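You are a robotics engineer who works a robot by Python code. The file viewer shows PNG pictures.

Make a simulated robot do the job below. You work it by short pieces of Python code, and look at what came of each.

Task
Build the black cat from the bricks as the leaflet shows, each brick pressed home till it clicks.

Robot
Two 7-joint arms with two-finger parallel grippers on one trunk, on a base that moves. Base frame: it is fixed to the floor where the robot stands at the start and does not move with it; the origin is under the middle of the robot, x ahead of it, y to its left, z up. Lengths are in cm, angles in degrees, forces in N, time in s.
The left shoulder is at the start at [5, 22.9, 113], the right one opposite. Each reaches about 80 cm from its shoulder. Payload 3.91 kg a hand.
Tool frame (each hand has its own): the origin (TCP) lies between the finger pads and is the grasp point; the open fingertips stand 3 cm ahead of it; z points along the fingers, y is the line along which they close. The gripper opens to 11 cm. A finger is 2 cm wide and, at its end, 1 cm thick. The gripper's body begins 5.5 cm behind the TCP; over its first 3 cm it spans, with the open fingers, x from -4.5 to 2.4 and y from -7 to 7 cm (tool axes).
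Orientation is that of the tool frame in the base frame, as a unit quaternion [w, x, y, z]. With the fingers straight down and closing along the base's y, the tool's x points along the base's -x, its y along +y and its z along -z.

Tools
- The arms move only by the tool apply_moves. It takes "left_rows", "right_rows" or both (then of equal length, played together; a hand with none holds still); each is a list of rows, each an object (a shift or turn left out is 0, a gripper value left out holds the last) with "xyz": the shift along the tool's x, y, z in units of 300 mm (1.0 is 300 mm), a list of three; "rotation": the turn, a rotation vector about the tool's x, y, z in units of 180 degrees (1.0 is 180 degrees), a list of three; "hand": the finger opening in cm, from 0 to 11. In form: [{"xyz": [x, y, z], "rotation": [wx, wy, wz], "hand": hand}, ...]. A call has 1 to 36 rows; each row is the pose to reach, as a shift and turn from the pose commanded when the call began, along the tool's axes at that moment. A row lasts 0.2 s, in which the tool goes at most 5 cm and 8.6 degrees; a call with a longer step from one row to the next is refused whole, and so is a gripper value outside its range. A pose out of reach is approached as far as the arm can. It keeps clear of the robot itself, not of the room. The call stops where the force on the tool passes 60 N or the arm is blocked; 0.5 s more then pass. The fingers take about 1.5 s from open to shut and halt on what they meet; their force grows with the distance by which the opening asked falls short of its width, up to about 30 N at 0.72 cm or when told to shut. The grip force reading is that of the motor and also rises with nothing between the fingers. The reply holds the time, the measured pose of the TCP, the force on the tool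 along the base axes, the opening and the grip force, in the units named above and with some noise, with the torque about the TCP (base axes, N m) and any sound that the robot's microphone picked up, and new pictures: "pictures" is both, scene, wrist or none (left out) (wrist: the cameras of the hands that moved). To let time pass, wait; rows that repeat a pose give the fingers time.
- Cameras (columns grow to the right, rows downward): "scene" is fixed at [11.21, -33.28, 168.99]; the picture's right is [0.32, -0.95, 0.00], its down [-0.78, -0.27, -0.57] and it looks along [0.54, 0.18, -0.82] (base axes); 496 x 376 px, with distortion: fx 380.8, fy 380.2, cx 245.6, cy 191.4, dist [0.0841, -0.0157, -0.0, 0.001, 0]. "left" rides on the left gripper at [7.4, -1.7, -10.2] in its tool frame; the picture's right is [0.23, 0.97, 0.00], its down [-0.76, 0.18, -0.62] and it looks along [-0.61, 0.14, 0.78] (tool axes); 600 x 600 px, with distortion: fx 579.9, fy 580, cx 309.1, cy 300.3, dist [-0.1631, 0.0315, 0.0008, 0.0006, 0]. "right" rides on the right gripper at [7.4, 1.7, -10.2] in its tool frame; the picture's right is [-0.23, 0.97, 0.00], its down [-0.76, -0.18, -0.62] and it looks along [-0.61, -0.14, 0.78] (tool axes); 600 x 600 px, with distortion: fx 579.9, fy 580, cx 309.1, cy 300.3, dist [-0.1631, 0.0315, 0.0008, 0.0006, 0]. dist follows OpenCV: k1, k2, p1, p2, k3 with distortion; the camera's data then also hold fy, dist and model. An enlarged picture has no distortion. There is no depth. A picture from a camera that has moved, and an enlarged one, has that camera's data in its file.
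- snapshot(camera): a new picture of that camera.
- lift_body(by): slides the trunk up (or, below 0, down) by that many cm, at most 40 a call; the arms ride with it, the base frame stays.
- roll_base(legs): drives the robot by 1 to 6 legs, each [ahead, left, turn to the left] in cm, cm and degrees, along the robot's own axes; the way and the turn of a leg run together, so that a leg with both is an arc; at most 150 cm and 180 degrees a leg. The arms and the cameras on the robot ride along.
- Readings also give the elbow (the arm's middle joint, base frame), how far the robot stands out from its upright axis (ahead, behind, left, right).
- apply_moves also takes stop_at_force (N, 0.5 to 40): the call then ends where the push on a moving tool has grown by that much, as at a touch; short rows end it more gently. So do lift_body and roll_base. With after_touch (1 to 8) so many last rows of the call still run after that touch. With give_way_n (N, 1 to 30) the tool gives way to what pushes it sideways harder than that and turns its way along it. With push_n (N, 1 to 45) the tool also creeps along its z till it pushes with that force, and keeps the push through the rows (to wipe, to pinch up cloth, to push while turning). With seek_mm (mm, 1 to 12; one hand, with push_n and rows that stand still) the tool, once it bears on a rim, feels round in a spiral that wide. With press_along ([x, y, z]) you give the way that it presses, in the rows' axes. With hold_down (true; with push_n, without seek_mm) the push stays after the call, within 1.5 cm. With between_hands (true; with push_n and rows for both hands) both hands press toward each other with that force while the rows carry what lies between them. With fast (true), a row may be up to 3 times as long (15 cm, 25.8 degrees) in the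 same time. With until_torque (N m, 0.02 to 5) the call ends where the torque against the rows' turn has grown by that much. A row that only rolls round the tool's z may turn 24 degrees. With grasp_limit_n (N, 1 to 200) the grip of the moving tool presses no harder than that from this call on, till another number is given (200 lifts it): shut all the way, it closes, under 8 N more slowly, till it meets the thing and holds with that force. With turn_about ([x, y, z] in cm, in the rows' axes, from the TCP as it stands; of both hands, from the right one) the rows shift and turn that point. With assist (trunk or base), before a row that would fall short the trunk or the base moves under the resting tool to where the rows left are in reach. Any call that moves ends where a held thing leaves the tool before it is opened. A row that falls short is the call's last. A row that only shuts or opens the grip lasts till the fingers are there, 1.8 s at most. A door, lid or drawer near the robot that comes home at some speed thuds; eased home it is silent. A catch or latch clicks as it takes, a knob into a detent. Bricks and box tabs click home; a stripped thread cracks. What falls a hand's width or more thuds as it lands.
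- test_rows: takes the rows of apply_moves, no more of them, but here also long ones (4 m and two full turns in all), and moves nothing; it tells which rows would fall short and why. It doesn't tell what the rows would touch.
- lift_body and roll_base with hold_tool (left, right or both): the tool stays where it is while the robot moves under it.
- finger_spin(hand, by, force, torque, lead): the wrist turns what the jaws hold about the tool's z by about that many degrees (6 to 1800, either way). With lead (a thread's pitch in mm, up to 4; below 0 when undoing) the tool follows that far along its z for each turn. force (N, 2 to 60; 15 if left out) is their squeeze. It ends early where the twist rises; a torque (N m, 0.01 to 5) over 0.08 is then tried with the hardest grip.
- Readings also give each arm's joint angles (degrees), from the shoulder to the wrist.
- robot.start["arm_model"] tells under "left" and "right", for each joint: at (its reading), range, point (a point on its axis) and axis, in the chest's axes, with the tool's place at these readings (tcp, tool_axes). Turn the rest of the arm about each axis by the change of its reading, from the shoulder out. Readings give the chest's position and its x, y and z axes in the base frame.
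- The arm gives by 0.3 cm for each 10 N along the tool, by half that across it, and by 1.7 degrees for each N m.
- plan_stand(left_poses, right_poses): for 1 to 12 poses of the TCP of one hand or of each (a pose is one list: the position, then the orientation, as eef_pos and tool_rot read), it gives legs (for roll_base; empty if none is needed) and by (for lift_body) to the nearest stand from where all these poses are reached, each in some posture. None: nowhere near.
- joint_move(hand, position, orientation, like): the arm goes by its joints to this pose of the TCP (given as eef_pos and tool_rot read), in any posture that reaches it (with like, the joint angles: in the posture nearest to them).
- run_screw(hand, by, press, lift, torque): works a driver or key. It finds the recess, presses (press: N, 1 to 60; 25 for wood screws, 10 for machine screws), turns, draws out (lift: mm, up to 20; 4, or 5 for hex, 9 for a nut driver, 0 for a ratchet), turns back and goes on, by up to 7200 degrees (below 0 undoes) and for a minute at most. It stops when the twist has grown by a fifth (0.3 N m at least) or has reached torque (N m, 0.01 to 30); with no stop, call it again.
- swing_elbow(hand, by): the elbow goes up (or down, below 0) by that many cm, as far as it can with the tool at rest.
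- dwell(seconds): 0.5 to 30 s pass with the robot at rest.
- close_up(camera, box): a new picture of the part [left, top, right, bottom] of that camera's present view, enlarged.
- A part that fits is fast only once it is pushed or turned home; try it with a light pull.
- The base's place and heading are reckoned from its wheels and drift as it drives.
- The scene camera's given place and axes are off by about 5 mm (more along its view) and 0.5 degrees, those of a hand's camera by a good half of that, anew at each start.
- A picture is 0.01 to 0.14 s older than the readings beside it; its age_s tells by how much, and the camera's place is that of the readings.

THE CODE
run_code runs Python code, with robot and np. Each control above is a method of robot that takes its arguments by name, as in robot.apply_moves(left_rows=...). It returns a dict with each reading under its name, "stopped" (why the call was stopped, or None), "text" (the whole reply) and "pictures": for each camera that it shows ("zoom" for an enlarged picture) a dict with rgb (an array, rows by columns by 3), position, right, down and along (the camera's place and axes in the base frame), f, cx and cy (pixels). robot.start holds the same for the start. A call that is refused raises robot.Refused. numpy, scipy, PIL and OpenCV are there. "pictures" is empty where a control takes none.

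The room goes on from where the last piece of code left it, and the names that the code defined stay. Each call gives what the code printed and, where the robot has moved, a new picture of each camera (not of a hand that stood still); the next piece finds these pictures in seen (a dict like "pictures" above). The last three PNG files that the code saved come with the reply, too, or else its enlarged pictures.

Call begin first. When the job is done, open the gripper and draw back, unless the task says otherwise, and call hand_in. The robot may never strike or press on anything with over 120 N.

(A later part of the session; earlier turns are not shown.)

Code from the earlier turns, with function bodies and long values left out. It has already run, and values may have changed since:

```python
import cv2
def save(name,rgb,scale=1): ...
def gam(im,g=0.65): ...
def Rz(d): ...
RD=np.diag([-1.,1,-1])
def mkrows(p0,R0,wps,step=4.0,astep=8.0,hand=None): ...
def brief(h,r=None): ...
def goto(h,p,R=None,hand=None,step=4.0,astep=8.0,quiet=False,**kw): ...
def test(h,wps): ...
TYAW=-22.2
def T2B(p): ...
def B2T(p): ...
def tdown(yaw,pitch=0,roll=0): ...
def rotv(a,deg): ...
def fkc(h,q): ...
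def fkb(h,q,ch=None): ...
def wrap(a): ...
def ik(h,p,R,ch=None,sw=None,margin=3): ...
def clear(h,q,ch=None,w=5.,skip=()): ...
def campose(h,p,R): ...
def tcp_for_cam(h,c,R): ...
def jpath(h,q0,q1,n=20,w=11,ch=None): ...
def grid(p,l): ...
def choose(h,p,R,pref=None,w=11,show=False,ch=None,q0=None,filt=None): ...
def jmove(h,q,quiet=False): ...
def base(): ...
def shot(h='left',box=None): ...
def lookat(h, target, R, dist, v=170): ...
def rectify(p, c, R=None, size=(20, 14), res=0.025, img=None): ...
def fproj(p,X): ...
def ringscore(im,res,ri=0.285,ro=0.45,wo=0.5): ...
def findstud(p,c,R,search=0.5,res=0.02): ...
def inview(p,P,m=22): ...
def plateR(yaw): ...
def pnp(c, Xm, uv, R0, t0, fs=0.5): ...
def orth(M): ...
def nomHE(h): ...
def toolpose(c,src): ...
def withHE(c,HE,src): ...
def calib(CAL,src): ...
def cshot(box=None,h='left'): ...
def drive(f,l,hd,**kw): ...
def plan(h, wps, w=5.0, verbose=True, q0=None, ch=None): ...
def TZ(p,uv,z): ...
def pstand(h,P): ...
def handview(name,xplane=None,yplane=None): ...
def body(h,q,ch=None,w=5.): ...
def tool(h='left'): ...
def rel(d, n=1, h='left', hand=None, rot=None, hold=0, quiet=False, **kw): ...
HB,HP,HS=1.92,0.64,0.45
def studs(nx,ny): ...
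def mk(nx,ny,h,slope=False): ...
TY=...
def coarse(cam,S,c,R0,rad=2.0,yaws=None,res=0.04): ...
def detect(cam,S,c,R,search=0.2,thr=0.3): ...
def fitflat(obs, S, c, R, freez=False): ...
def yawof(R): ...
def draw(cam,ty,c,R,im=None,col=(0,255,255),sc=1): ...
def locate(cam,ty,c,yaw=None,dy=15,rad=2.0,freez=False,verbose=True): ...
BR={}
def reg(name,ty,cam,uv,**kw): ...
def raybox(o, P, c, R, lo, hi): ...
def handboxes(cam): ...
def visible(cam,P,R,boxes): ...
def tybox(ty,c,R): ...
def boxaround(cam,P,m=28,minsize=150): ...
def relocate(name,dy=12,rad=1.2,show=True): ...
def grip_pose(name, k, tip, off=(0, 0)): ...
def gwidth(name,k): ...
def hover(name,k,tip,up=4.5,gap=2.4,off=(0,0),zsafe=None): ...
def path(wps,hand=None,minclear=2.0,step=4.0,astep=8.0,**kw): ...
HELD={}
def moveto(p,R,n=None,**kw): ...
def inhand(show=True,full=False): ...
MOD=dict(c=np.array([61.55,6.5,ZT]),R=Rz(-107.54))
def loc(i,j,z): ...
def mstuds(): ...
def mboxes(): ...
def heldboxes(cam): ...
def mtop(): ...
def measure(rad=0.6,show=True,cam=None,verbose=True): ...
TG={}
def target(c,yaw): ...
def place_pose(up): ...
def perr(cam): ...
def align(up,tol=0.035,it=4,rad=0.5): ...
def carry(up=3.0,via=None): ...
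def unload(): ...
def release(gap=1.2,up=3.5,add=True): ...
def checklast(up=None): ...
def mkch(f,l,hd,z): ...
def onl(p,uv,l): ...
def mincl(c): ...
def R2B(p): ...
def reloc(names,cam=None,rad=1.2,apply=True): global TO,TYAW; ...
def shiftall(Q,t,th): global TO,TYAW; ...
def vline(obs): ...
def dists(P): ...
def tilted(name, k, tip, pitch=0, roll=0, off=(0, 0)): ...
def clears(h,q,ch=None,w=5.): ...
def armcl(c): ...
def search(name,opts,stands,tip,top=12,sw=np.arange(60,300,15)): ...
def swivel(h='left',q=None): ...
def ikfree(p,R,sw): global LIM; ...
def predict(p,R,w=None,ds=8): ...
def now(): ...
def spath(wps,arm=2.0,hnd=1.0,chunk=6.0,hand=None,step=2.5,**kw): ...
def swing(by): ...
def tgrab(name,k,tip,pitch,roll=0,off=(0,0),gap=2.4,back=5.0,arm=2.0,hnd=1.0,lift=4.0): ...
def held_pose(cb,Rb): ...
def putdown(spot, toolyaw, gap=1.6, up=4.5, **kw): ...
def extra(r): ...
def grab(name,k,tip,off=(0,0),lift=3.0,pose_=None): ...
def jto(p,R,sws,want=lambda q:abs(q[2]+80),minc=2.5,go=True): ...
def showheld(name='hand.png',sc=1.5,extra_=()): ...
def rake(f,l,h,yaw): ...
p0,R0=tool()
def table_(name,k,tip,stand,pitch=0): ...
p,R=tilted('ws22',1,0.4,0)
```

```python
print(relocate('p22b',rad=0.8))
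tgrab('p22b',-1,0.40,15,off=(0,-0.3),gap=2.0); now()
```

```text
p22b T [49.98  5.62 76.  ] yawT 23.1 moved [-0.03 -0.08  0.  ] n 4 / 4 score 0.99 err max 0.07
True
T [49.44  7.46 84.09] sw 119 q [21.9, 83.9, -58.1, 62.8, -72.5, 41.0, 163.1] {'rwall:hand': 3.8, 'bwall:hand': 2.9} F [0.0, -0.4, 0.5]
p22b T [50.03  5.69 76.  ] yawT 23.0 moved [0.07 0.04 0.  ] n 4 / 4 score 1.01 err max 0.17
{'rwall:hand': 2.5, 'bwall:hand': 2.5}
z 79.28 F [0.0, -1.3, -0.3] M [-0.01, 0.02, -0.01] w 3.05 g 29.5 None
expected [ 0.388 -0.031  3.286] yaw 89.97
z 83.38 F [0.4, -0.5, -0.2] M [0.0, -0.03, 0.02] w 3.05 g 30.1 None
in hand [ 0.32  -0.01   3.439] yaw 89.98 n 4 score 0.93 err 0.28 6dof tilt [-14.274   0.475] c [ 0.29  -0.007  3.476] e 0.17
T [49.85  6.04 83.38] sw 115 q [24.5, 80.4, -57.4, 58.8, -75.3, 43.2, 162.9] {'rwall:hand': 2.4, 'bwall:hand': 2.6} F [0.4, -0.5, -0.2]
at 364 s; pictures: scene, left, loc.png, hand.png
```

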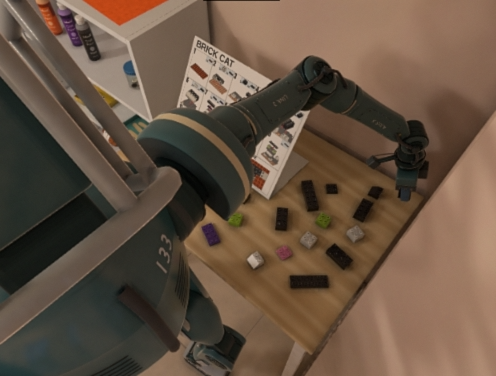

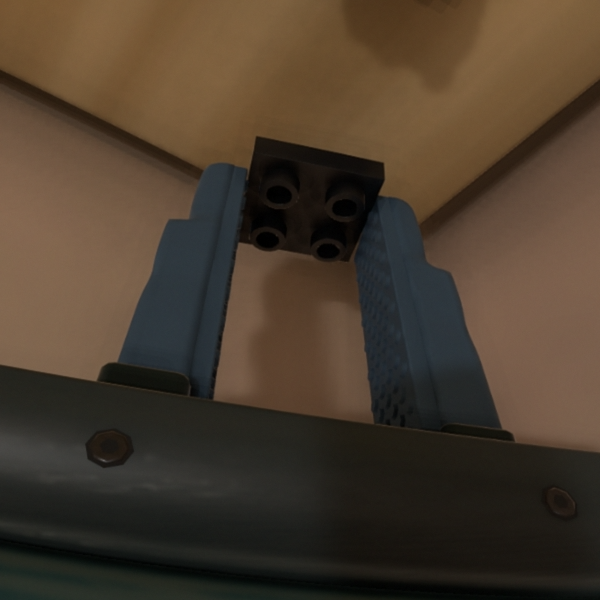

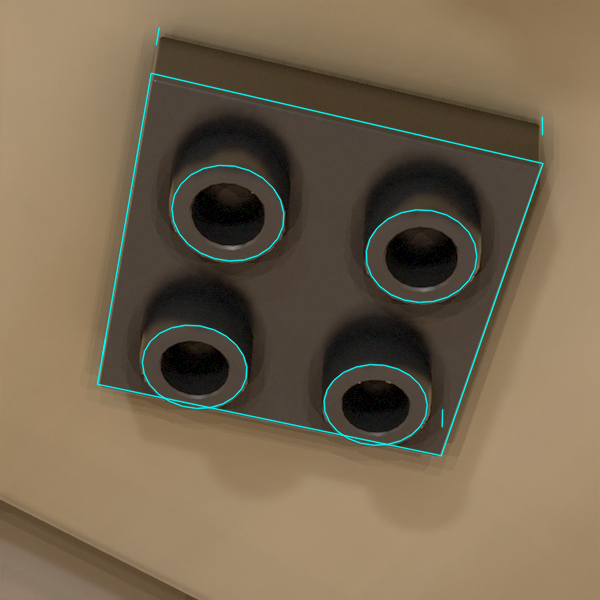

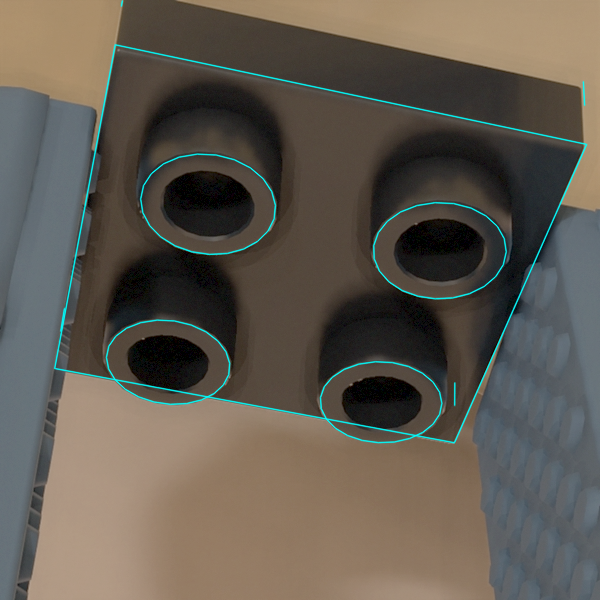

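```python
spath([(T2B([46,12,87]),tdown(285,15)),(T2B([40,17,90]),tdown(200)),(T2B([36,17,90]),tdown(110)),(T2B([24,14,90]),tdown(10,5)),(T2B([19,12,88]),tdown(-20,15))])
drive(-23.2,40,base()[2]); now()
reloc(['w22a','greenB','b24a','b26a','b24c'])
putdown((4.0,17.5),-25)
```

```text
T [18.88 12.12 87.92] sw 115 q [13.0, 92.2, -58.9, 136.5, -140.4, 65.9, -57.6] {} F [-0.8, -0.4, 0.7]
base [-23.361  40.01  -80.233] None
T [19.03 22.57 88.02] sw 115 q [13.0, 92.3, -58.9, 136.5, -140.2, 65.8, -57.5] {} F [-0.2, 0.3, -0.2]
w22a partly hidden
greenB partly hidden
b24a [0.25 0.07 0.  ] -0.1 1.01
b26a partly hidden
b24c partly hidden
drift [0.25 0.07] turn 0.00
T [ 3.41 17.74 80.27] sw 67 q [18.8, 51.4, -69.4, 126.3, -157.3, 92.3, -54.5] {} F [0.7, 0.2, 0.7]
underside at 75.95 True
p22b T [ 4.01 17.56 76.  ] yawT 64.8 moved [-0.12 -0.01  0.  ] n 4 / 4 score 0.98 err max 0.21
True
at 394 s; pictures: scene, right, left, loc.png
```

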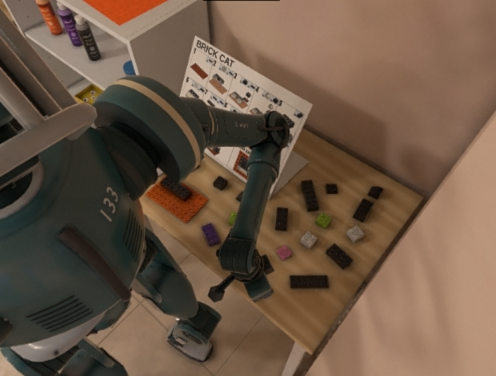

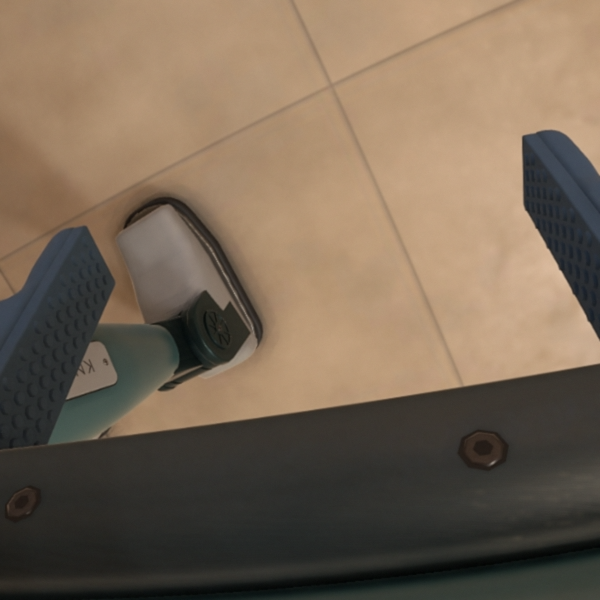

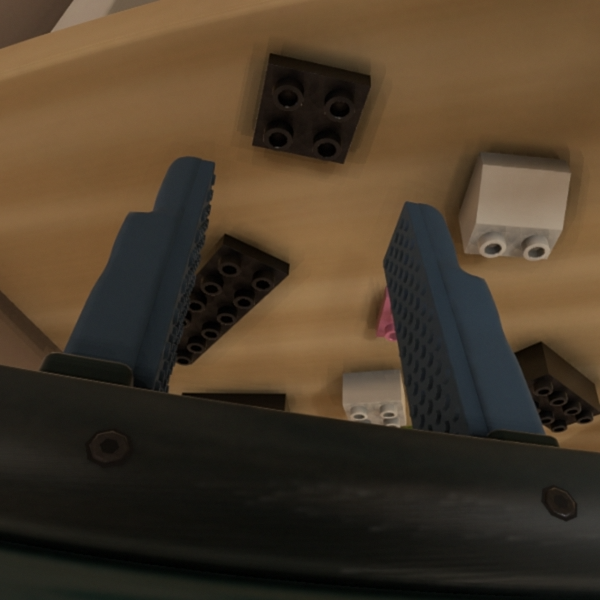

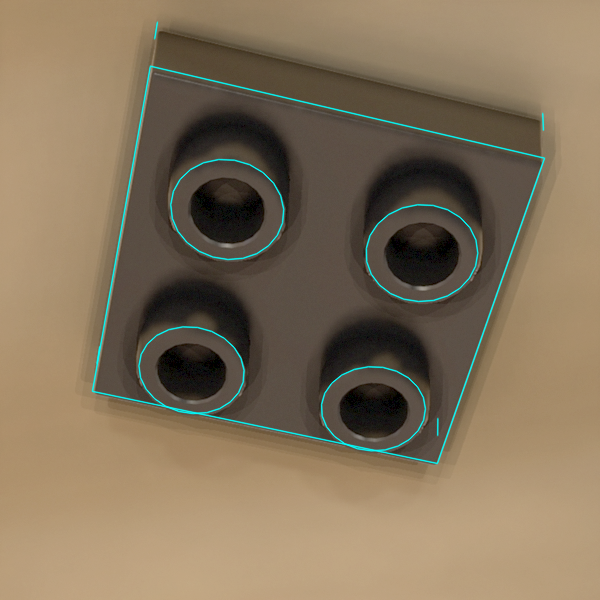

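```python
spath([(T2B([8,19,90]),tdown(-10,5)),(T2B([30,24,92]),tdown(70))])
drive(-23.3,31,base()[2]); now()
reloc(['b26a','p22a','greenB','w22a','b24a'])
spath([(T2B([40,14,90]),tdown(99))])
tgrab('slopeB',-1,0.4,0,gap=1.3); now()
```

```text
T [29.93 23.97 91.88] sw 132 q [16.3, 110.2, -59.3, 116.7, -88.9, 44.4, -16.8] {} F [-0.5, 0.7, -0.4]
base [-23.388  30.853 -80.233] None
T [29.83 15.3  91.87] sw 131 q [16.3, 110.2, -59.2, 116.8, -89.1, 44.4, -16.8] {'rwall:hand': 4.7} F [0.6, -0.8, 1.1]
b26a partly hidden
p22a partly hidden
greenB [-0.25 -0.04  0.  ] -0.1 1.09
w22a [-0.13 -0.03  0.  ] -0.2 1.09
b24a partly hidden
drift [-0.19 -0.03] turn -0.33
T [40.11 14.17 89.84] sw 128 q [16.4, 101.1, -56.9, 92.0, -78.0, 50.1, -10.7] {'rwall:hand': 3.9} F [-0.2, 0.7, -0.1]
T [47.77 12.49 84.36] sw 114 q [19.0, 82.4, -50.2, 61.5, -81.0, 59.4, -26.8] {'rwall:hand': 2.3, 'bwall:hand': 4.0} F [-0.8, -0.6, 0.1]
slopeB T [48.1  12.42 76.  ] yawT -171.3 moved [ 0.21 -0.01  0.  ] n 2 / 2 score 1.01 err max 0.16
{'rwall:hand': 2.2, 'bwall:arm': 5.9, 'bwall:hand': 3.7}
z 79.44 F [0.1, 0.2, 0.4] M [0.01, -0.01, -0.01] w 3.08 g 30.2 None
expected [-0.002  0.044  3.44 ] yaw 90.31
z 83.38 F [-0.5, -0.1, -0.1] M [0.0, -0.01, -0.01] w 3.08 g 30.2 None
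in hand [0.138 0.013 3.44 ] yaw 90.52 n 2 score 0.88 err 1.19 
T [48.17 12.54 83.38] sw 113 q [19.6, 80.4, -50.1, 58.9, -82.4, 59.5, -29.0] {'rwall:hand': 2.2, 'bwall:arm': 5.9, 'bwall:hand': 3.6} F [-0.5, -0.1, -0.1]
at 412 s; pictures: scene, right, left, loc.png, hand.png
```

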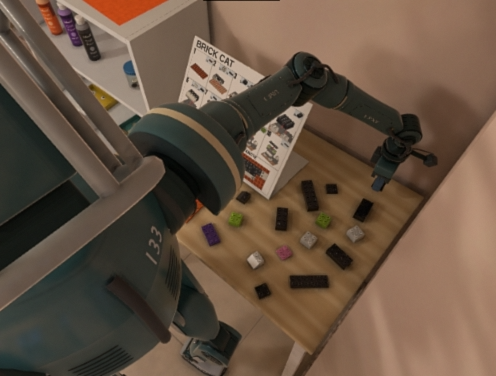

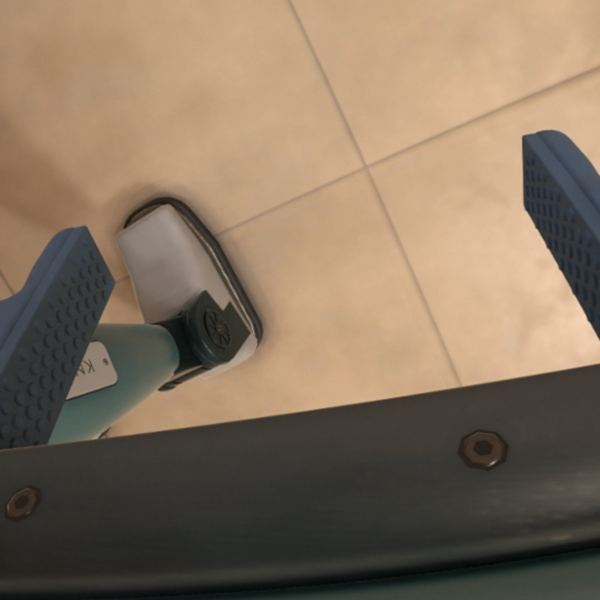

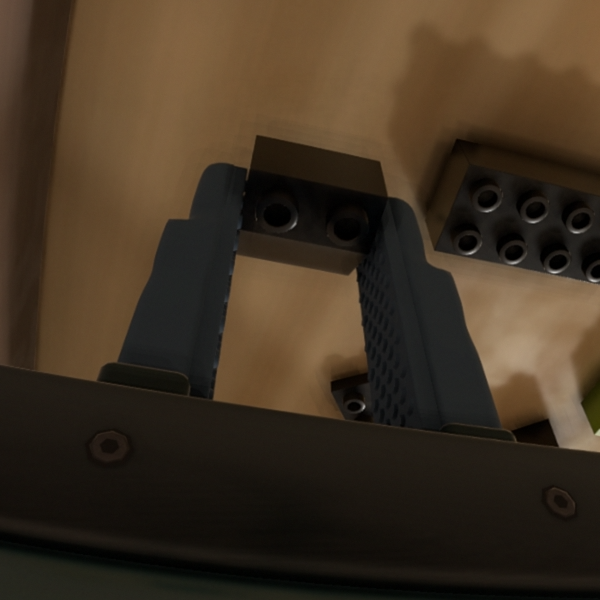

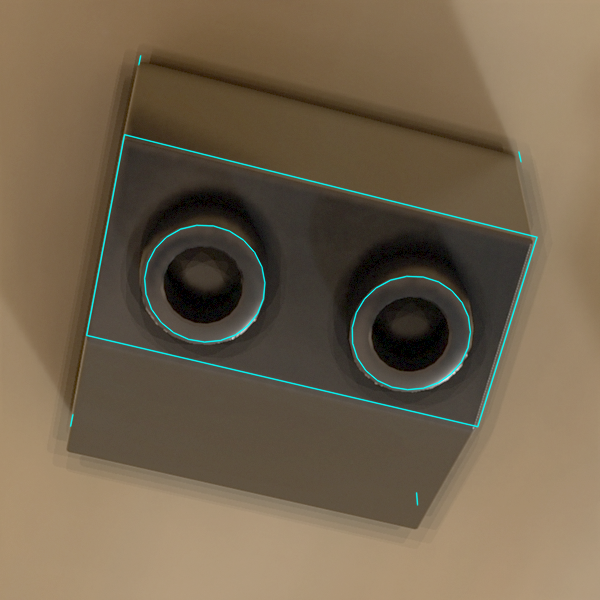

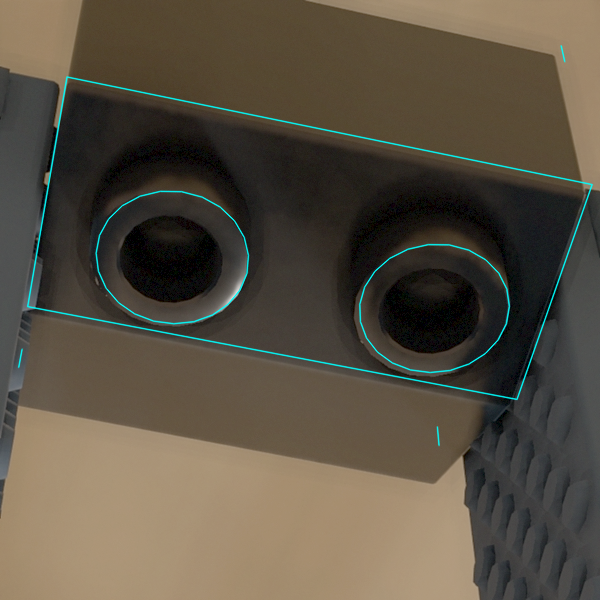

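```python
spath([(T2B([42,16,87]),tdown(80)),(T2B([26,16,88]),tdown(10)),(T2B([18,14,88]),tdown(-45))])
drive(-24,46,base()[2]); now()
reloc(['w22a','greenA','b24a','pink','slopeA','b26a'])
putdown((7.0,30.3),-60)
```

```text
T [18.06 13.94 88.12] sw 119 q [3.5, 96.6, -46.8, 131.1, -116.6, 53.9, -98.0] {} F [0.6, -0.5, -0.7]
base [-23.742  46.202 -80.103] None
T [17.4  29.71 87.99] sw 119 q [3.5, 96.6, -46.8, 131.1, -116.5, 54.0, -97.9] {} F [-0.2, -0.2, 0.3]
w22a partly hidden
greenA partly hidden
b24a partly hidden
pink [0.05 0.25 0.  ] 0.2 1.01
slopeA partly hidden
b26a partly hidden
drift [0.05 0.25] turn 0.00
T [ 7.27 30.14 80.15] sw 92 q [0.5, 69.4, -52.5, 129.9, -142.3, 69.5, -100.1] {} F [-0.4, 0.7, 0.4]
underside at 75.91 True
slopeB T [ 7.05 30.21 76.  ] yawT 29.9 moved [-0.01  0.01  0.  ] n 2 / 2 score 0.98 err max 0.08
True
at 432 s; pictures: scene, right, left, loc.png
```

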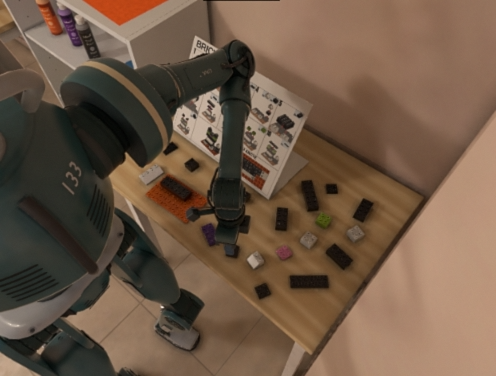

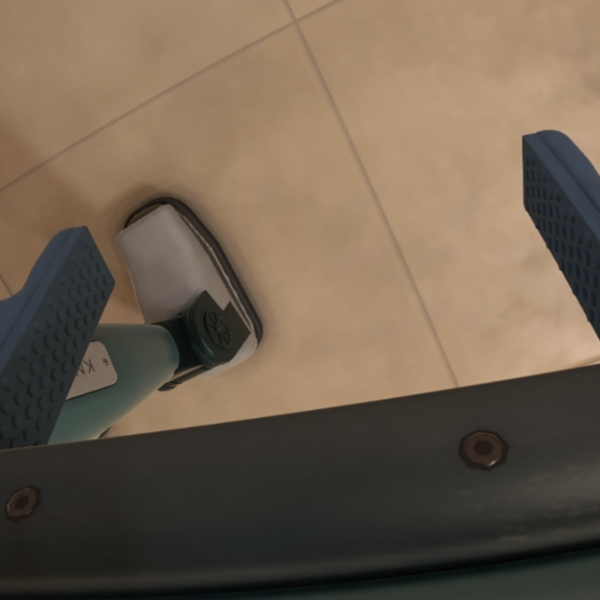

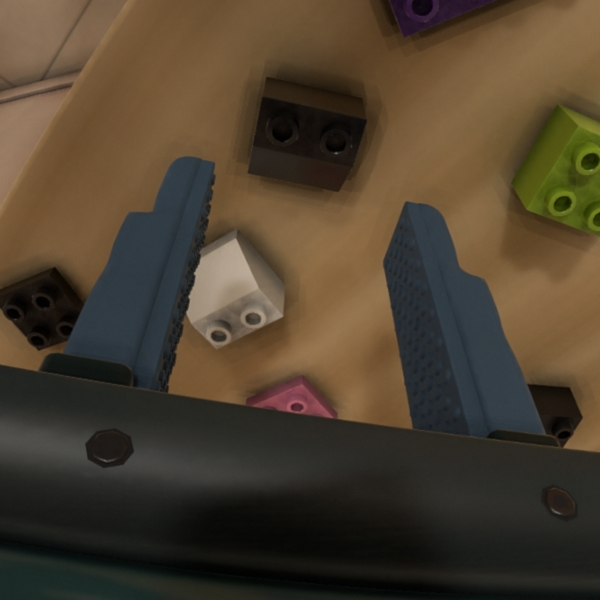

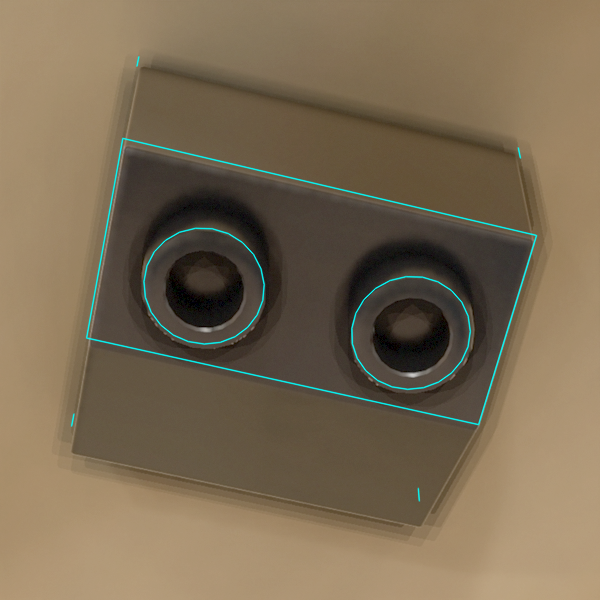

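```python
STANDS=dict(R=(-25.5,21,-45),M=(-31,31,-45),B=(-36,47,-45))
def stand(n,yaw=None):
    f,l,hd=STANDS[n]; b=base()
    if np.hypot(b[0]-f,b[1]-l)<2 and abs(b[2]-hd)<2: return
    p0,R0=tool(); zs=max(p0[2],mtop()+9,89); R=R0 if yaw is None else tdown(yaw)
    spath([(np.r_[p0[:2],zs],R0),(R2B([27,34,zs]),R)],chunk=12,step=4)
    if abs(b[2]-hd)>2: drive(f,l,hd)
    else: drive(f,l,b[2])
p0,R0=tool(); spath([(p0+[0,0,7],tdown(-30))])
drive(-33,44,base()[2]); drive(-33,44,-45); now()
stand('R',-10); now()
reloc(['w22a','b24a','b26a','greenB','pink','p22a'])
```

```text
T [ 7.16 30.36 87.83] sw 93 q [2.8, 77.8, -45.9, 142.5, -132.9, 76.3, -81.8] {} F [-0.2, 0.2, 0.5]
Traceback (most recent call last):
  File "code90", line 9, in <module>
    p0,R0=tool(); spath([(p0+[0,0,7],tdown(-30))])
                  ~~~~~^^^^^^^^^^^^^^^^^^^^^^^^^^^
  File "code61", line 27, in spath
    if bad: now(); raise AssertionError(('too near',B2T(p).round(1),c))
                   ^^^^^^^^^^^^^^^^^^^^^^^^^^^^^^^^^^^^^^^^^^^^^^^^^^^^
AssertionError: ('too near', array([ 7.2, 30.2, 89.5]), {'reach': -9})
at 433 s; pictures: scene, left
```

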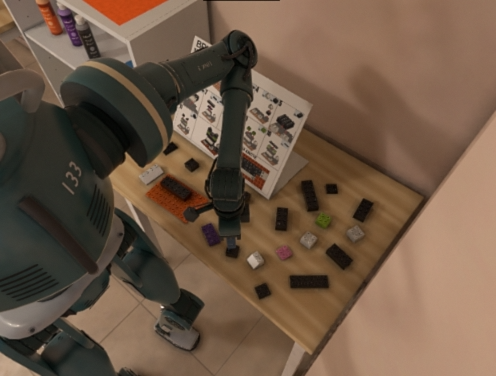

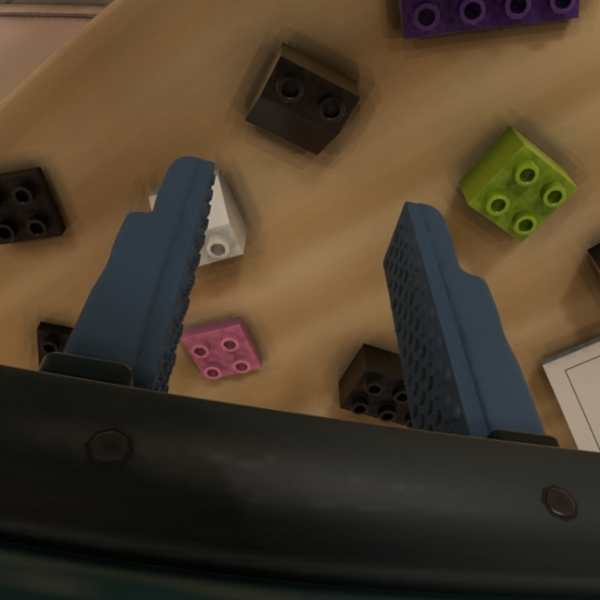

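```python
spath([(T2B([13,22,88.5]),tdown(-35))])
drive(-34,44,base()[2]); drive(-34,44,-45); now()
stand('R',-10); now()
reloc(['w22a','b24a','b26a','greenB','pink','p22a'])
```

```text
T [12.84 21.91 88.53] sw 86 q [13.4, 72.8, -39.6, 126.1, -118.7, 80.5, -88.8] {} F [0.7, -1.0, 0.2]
base [-34.     44.327 -80.003] None
base [-34.098  44.116 -44.703] None
T [10.16 45.74 88.54] sw 87 q [13.3, 73.0, -39.6, 126.1, -118.8, 80.2, -88.8] {} F [0.5, -0.2, 0.3]
T [ 9.1  49.76 89.07] sw 101 q [7.3, 85.0, -40.4, 131.3, -117.0, 69.3, -97.0] {} F [0.6, 0.1, -0.2]
base [-25.181  21.047 -44.703] None
T [17.9  26.25 89.08] sw 101 q [7.4, 84.9, -40.4, 131.1, -116.9, 69.4, -97.1] {} F [0.2, -0.3, 0.9]
w22a partly hidden
b24a [-0.06 -0.61  0.  ] 0.1 0.98
b26a partly hidden
greenB partly hidden
pink [-0.21 -0.5   0.  ] 0.0 1.04
p22a partly hidden
drift [-0.11 -0.57] turn -0.81
at 442 s; pictures: scene, right, left
```

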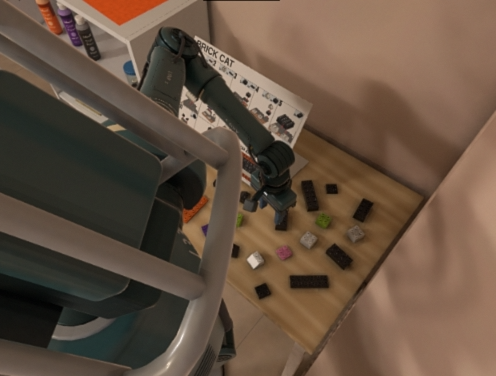

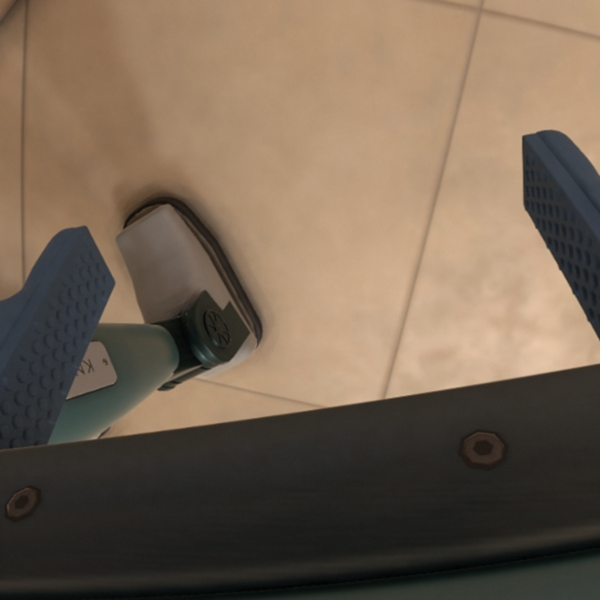

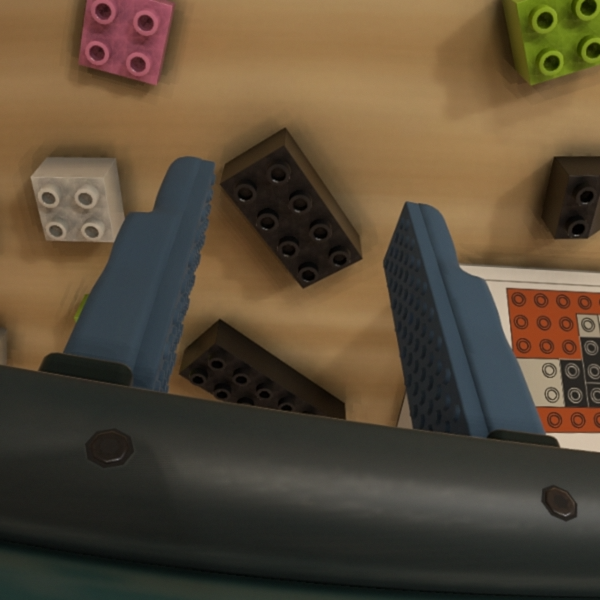

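```python
def reloc(names=None,cam=None,rad=1.2):
    cam=cam or cshot(); A=[];B=[];ys=[];ws=[]; msg=[]
    for n in names or list(BR):
        b=BR[n]; t=TY[b['ty']]
        if ((b['c']-cam['position'])@cam['along'])<5: continue
        S=t['S'][visible(cam,b['c']+t['S']@b['R'].T,b['R'],handboxes(cam)+heldboxes(cam)+mboxes())]
        if len(S)<len(t['S']) or (HELD and HELD['name']==n): continue
        c,R,s=coarse(cam,S,b['c'],b['R'],rad,np.arange(-4,4.1,1.)); I,U,sc=detect(cam,S,c,R)
        if len(I)<len(S) or sc.mean()<0.6: continue
        c,R,e=fitflat([(cam,I,U)],S,c,R); dy=wrap(yawof(R)-yawof(b['R'])); msg.append('%s %s %.1f'%(n,(c-b['c'])[:2].round(2),dy))
        A.append(b['c']);B.append(c);ys.append(dy);ws.append(1/(0.15**2+1.0/(S[:,:2].var(0).sum()*len(S))*0.5))
    if not A: print('reloc: nothing in view'); return
    A=np.array(A)[:,:2];B=np.array(B)[:,:2]; a,b=A.mean(0),B.mean(0); H=(A-a).T@(B-b); th=np.degrees(np.arctan2(H[0,1]-H[1,0],H[0,0]+H[1,1]+1e-9))
    wp=((A-a)**2).sum()/(0.12*57.3)**2; th=(th*wp+np.dot(ys,ws))/(wp+sum(ws)+2)
    Q=Rz(th); print(' | '.join(msg),'=> drift',(b-a).round(2),'turn %.2f'%th); shiftall(Q,np.r_[b,0]-Q@np.r_[a,0],th)
c_=cshot(boxaround(cshot(),BR['pink']['c']+TY['p22']['S']@BR['pink']['R'].T,40))
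spath([(T2B([17,20,95]),tdown(0,-5))],hand=7); reloc()
c_=cshot(boxaround(cshot(),BR['w22a']['c']+TY['b22']['S']@BR['w22a']['R'].T,20,100))
for n in('w22a',):
    b=BR[n]; im,xs,ys=rectify(c_,b['c']+[0,0,HB+HS],b['R'],(4,4),0.02)
    for ri in(.27,.285,.3,.315): print(ri,[round(float(ringscore(im,0.02,ri,ro).max()),2) for ro in(.43,.45,.47,.49)])
```

```text
T [17.06 20.   95.25] sw 77 q [23.1, 68.8, -35.4, 129.7, -106.9, 94.1, -86.9] {} F [-0.1, -0.7, 0.2]
pink [-0.05  0.03] 0.9 | w22a [0.13 0.01] 0.9 | greenB [0.08 0.14] 1.1 => drift [0.05 0.06] turn 0.90
0.27 [0.99, 1.06, 1.09, 1.09]
0.285 [0.98, 1.04, 1.07, 1.06]
0.3 [0.93, 0.99, 1.01, 1.0]
0.315 [0.83, 0.89, 0.91, 0.9]
at 444 s; pictures: scene, left, 748_zoom.png, 755_zoom.png
```

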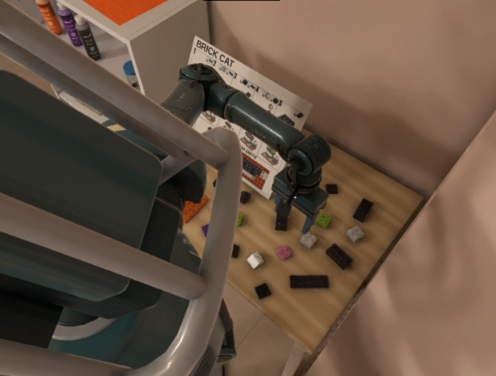

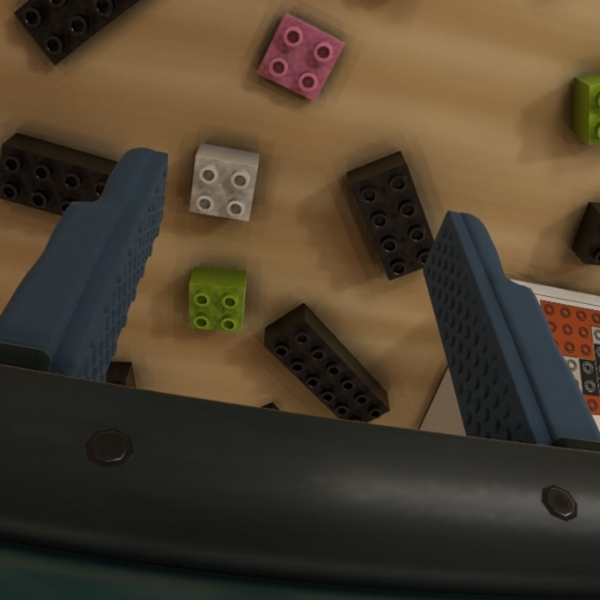

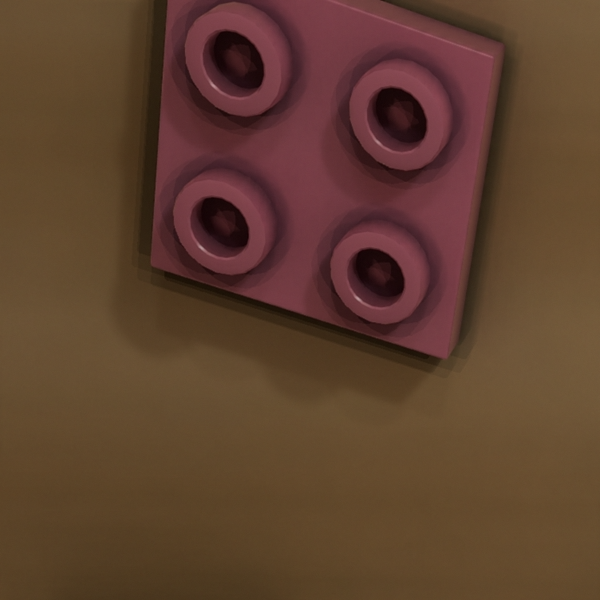

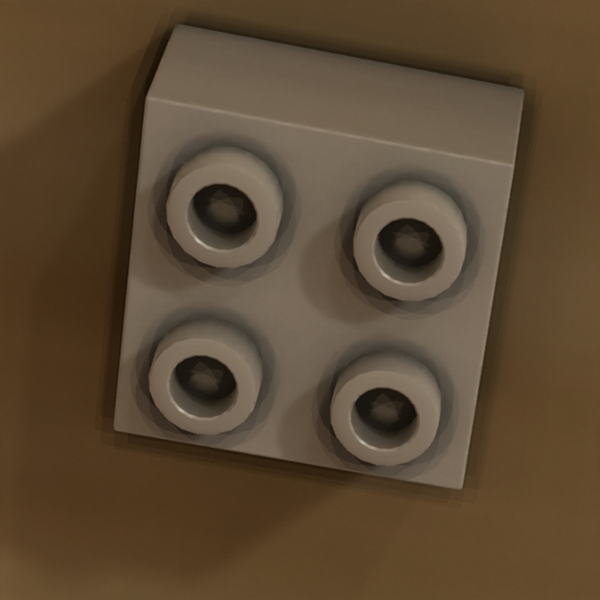

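```python
ringscore.__defaults__=(0.28,0.475,0.7)
def pick(name,k,tip,gap=2.2,off=(0,0),**kw):
    p,R=grip_pose(name,k,tip,off); p0,R0=tool(); w=min(11,gwidth(name,k)+gap); pv=p+[0,0,4.5]+R@[1.0,0,0]
    print('tool yawT %.0f'%wrap(yawof(R@RD)-TYAW))
    # stay above the model until clear of it
    near=lambda P:np.linalg.norm((P-MOD['c'])[:2])<22
    zs=max(p0[2],pv[2],mtop()+5 if near(p0) or near(pv) else 0)
    spath([(np.r_[p0[:2],zs],R0),(np.r_[pv[:2],zs],R),(pv,R)],hand=w,chunk=12,step=4,**kw)
    assert relocate(name,rad=0.75 if len(TY[BR[name]['ty']]['S'])<4 else 1.2)
    p,R=grip_pose(name,k,tip,off); c=predict(p,R); assert all(v>=(2 if k_.endswith('arm') else 1) for k_,v in c.items()),c
    grab(name,k,tip,off,lift=3.5)
def toolyaw_for(yawT):
    # choose among the piece's equal turns the one with the tool nearest to yawT
    t=TY[TG['ty']]; best=None
    y0=TG['yaw']
    for y in np.arange(0,360,t['sym'] if t['sym']!=90 else 90):
        TG['yaw']=y0+y; d=abs(wrap(yawof(place_pose(0)[1]@RD)-TYAW-yawT))
        if best is None or d<best[0]: best=(d,y0+y)
    TG['yaw']=float(wrap(best[1])); assert best[0]<20,best
def over(c,yaw,yawT,up=4.0,bias=(0,0)):
    target(c,yaw); toolyaw_for(yawT)
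    p0,R0=tool(); p,R=place_pose(up); p=p+MOD['R']@[bias[0],bias[1],0]; zs=max(p0[2],p[2],mtop()+HELD['c'][2]+1.5)
    spath([(np.r_[p0[:2],zs],R0),(np.r_[p[:2],zs],R)],chunk=12,step=4)
    if zs-p[2]>0.3:
        measure(rad=2.0); p,R=place_pose(up); p=p+MOD['R']@[bias[0],bias[1],0]; moveto(np.r_[p[:2],zs],R,quiet=True); r=moveto(p,R,quiet=True,stop_at_force=3); assert not r['stopped']
    cam=measure(rad=2.0); print(perr(cam))
def syncmodel():
    # after a drive: see the model from a good view and shift all stored places with it
    c0,R0=MOD['c'].copy(),MOD['R'].copy(); measure(rad=2.2); c1,R1=MOD['c'].copy(),MOD['R'].copy()
    th=float(wrap(yawof(R1)-yawof(R0))); Q=Rz(th); t=c1-Q@c0; t[2]=0; MOD['c'],MOD['R']=c0,R0; shiftall(Q,t,th); MOD['c'],MOD['R']=c1,R1
pick('w22b',-1,0.72)
stand('B',4.7); syncmodel()
over(loc(1.5,1.5,HP),0,4.7,up=3.4,bias=(0,-0.13))
```

```text
tool yawT -18
T [31.58  9.21 84.22] sw 66 q [40.7, 42.9, -49.5, 80.5, -123.7, 86.6, -127.2] {'rwall:arm': 5.5, 'rwall:hand': 3.1} F [0.3, 0.6, 1.3]
w22b T [32.63  9.04 76.  ] yawT 73.1 moved [ 0.11 -0.    0.  ] n 4 / 4 score 1.15 err max 0.36
z 79.87 F [-0.4, 0.1, 0.2] M [-0.01, 0.01, 0.03] w 3.05 g 29.2 None
expected [ 0.004 -0.117  3.868] yaw 89.64
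z 83.27 F [1.0, -0.3, -0.7] M [-0.04, 0.02, -0.01] w 3.05 g 29.7 None
in hand [ 0.117 -0.013  3.774] yaw 90.26 n 4 score 0.98 err 1.28 6dof tilt [ 2.181 -0.043] c [-0.05  -0.001  3.885] e 0.56
T [17.83 26.68 89.07] sw 100 q [6.8, 84.5, -39.7, 131.0, -116.6, 69.9, -82.7] {} F [0.4, -0.3, 0.2]
base [-36.758  47.497 -44.488] None
model [61.787  6.947 75.963] yaw -106.78 shift [ 0.02  0.25 -0.01] n 33 / 33 score 1.17 err med 0.07 max 0.27
T [ 6.75 58.96 89.14] sw 126 q [0.9, 102.4, -46.9, 132.6, -114.8, 48.4, -84.2] {} F [0.1, 0.4, 0.1]
model [61.823  6.942 75.987] yaw -106.83 shift [ 0.04 -0.    0.02] n 32 / 32 score 1.17 err med 0.09 max 0.26
model [61.803  6.963 76.008] yaw -106.72 shift [-0.02  0.02  0.02] n 24 / 24 score 1.15 err med 0.14 max 0.46
(array([ 0.054, -0.124,  3.639]), array([0.091, 0.076, 0.12 ]))
at 462 s; pictures: scene, right, left, loc.png, hand.png, model.png
```

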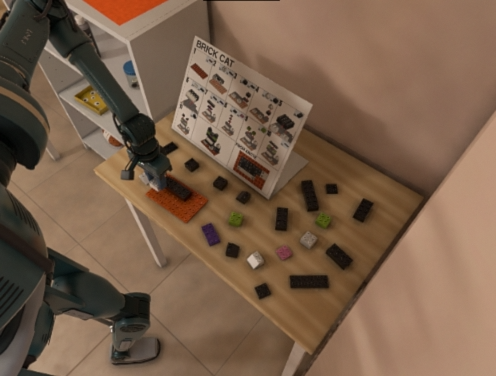

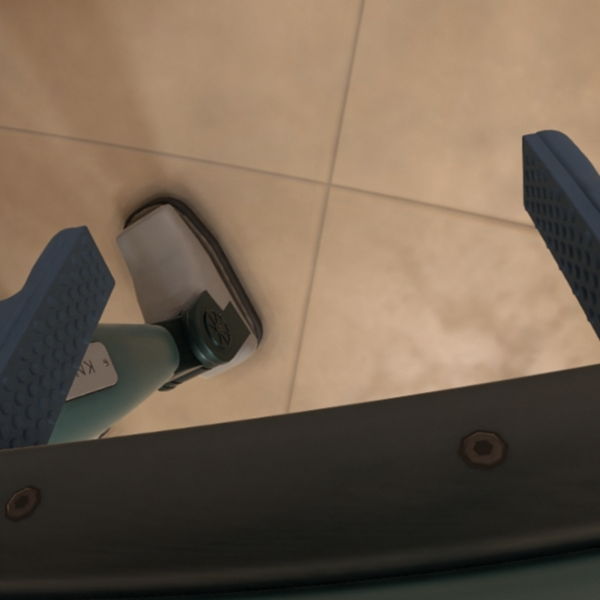

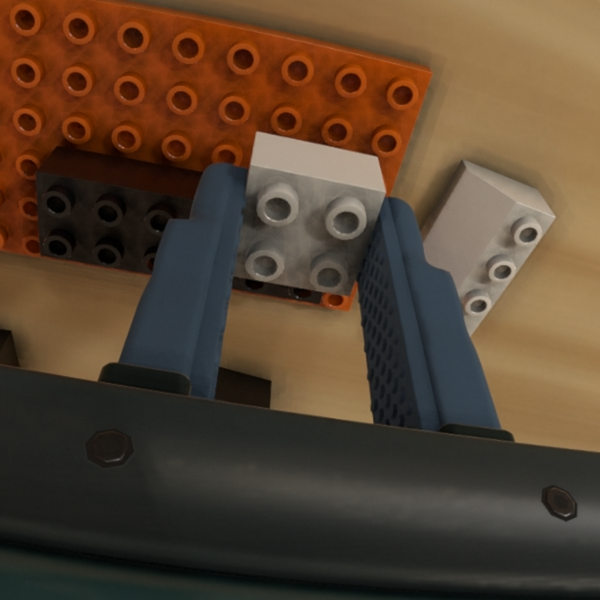

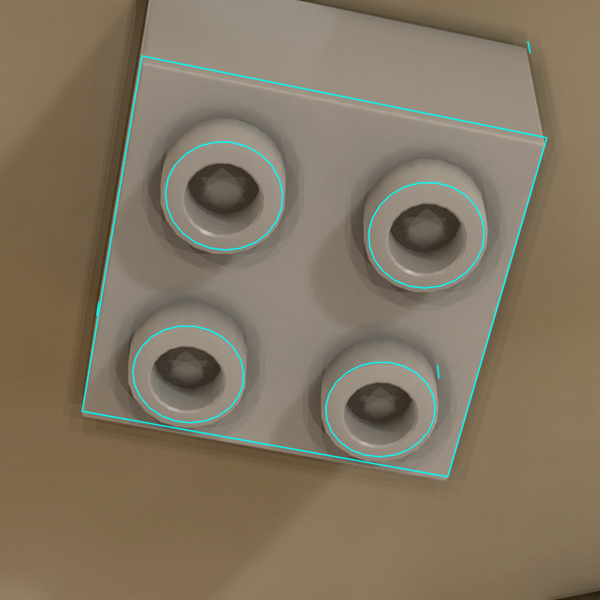

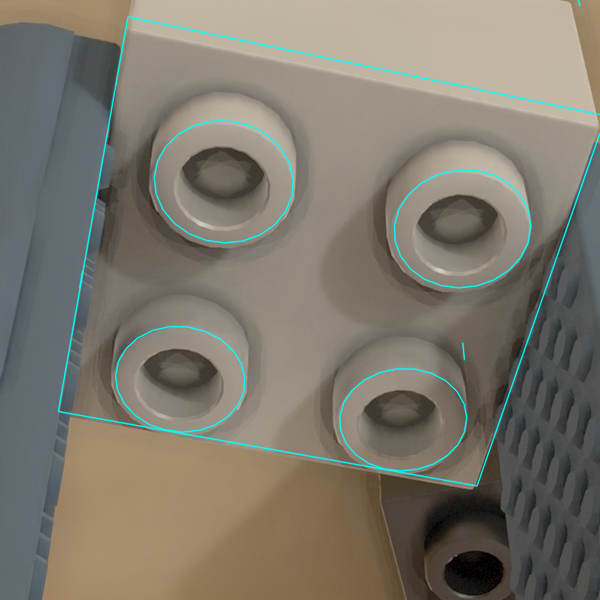

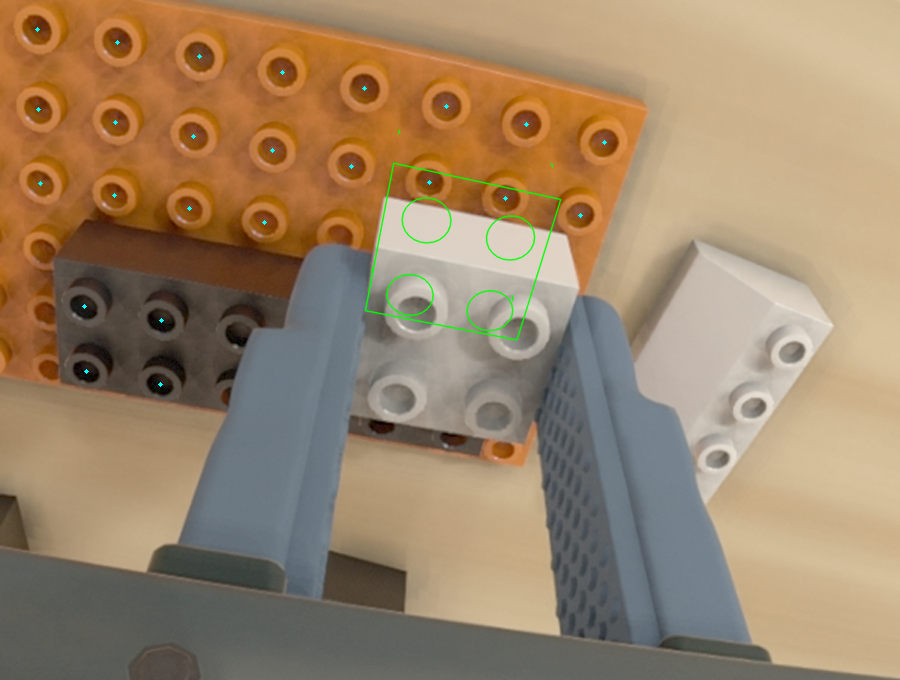

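```python
def edgeprof(z,c,Rb,a,b,nrm,span=0.3,res=0.004):
    # colour gradient across the line a-b (brick frame), along nrm
    ts=np.linspace(0.2,0.8,40); ds=np.arange(-span,span,res)
    P=np.array(a)[None,None]+(np.array(b)-np.array(a))[None,None]*ts[:,None,None]+np.array(nrm)[None,None]*ds[None,:,None]
    uv=fproj(z,c+P.reshape(-1,3)@Rb.T).astype(np.float32).reshape(len(ts),len(ds),2)
    im=np.log(cv2.remap(z['rgb'],uv[...,0],uv[...,1],cv2.INTER_LINEAR).astype(np.float32)+8)
    g=np.linalg.norm(np.median(np.gradient(cv2.GaussianBlur(im,(0,0),1.5),axis=1),0),axis=1)/res
    return ds,g
t=TY['b22']; cam=cshot(); p,R=cam['tool']; c=p+R@HELD['c']; Rb=R@HELD['R']
z=cshot(boxaround(cam,c+t['S']@Rb.T,70)); p,R=z['tool']
# tool-aligned frame at the expected seat
c=p+R@[0.0,-0.013,3.87]; Ra=R@RD
for nm_,a,b,n in [('near bottom',[-1.59,-1.6,0],[-1.59,1.6,0],[1,0,0]),('near top',[-1.59,-1.6,HB],[-1.59,1.6,HB],[1,0,0]),('far top',[1.59,-1.6,HB],[1.59,1.6,HB],[1,0,0])]:
    ds,g=edgeprof(z,c,Ra,a,b,n); pk=[i for i in range(1,len(g)-1) if g[i]>g[i-1] and g[i]>=g[i+1] and g[i]>0.3*g.max()]
    print(nm_,[(round(ds[i],3),round(float(g[i]),1)) for i in pk])
def ringscore2(im,res,ri=0.28,ro=0.475,k=0.6,bl=0.012):
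    g=np.log(cv2.GaussianBlur(im.astype(np.float32).mean(2),(0,0),bl/res).clip(0)+8)
    gx=cv2.Sobel(g,cv2.CV_32F,1,0)/8/res; gy=cv2.Sobel(g,cv2.CV_32F,0,1)/8/res
    m2=gx*gx+gy*gy; s=1/(m2+k*k); A,B=(gx*gx-gy*gy)*s,2*gx*gy*s
    n=int(0.6/res); yy,xx=np.mgrid[-n:n+1,-n:n+1]*res; rr=np.hypot(xx,yy)+1e-9; th=np.arctan2(yy,xx)
    w=0
    for r_ in(ri,ro): w_=np.exp(-0.5*((rr-r_)/0.015)**2); w=w+w_/w_.sum()
    return cv2.filter2D(A,-1,(w*np.cos(2*th)).astype(np.float32))+cv2.filter2D(B,-1,(w*np.sin(2*th)).astype(np.float32))
im,xs,ys=rectify(z,c+Ra[:,2]*(HB+HS),Ra,(3.4,3.4),0.008)
for nm_,sc in [('old',ringscore(im,0.008))]+[((ri,ro,k),ringscore2(im,0.008,ri,ro,k)) for ri,ro in((.28,.475),(.295,.46)) for k in(0.5,1.5)]:
    out=[]
    for s_ in t['S']:
        X,Y=np.meshgrid(xs-s_[0],ys-s_[1]); s2=np.where(np.hypot(X,Y)<.25,sc,-9); j,i=np.unravel_index(s2.argmax(),s2.shape); out.append((X[j,i],Y[j,i],s2[j,i]))
    print(nm_,np.array(out).round(3).tolist())
save('a.png',gam(im),2)
```

```text
near bottom [(np.float64(0.012), 107.1)]
near top [(np.float64(0.004), 6.6), (np.float64(0.028), 18.5)]
far top [(np.float64(0.008), 102.4)]
old [[-0.048, 0.008, 1.062], [-0.016, 0.016, 1.094], [-0.056, 0.008, 1.111], [-0.024, 0.0, 1.009]]
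(0.28, 0.475, 0.5) [[-0.032, 0.008, 1.5], [-0.016, 0.008, 1.523], [-0.032, 0.0, 1.579], [-0.024, 0.0, 1.427]]
(0.28, 0.475, 1.5) [[-0.024, 0.0, 1.396], [-0.016, 0.008, 1.414], [-0.032, 0.0, 1.486], [-0.024, 0.0, 1.271]]
(0.295, 0.46, 0.5) [[-0.024, 0.0, 1.654], [-0.016, 0.016, 1.678], [-0.032, 0.008, 1.694], [-0.016, 0.0, 1.49]]
(0.295, 0.46, 1.5) [[-0.024, 0.0, 1.549], [-0.016, 0.008, 1.552], [-0.032, 0.008, 1.59], [-0.016, 0.0, 1.345]]
at 462 s; pictures: a.png
```

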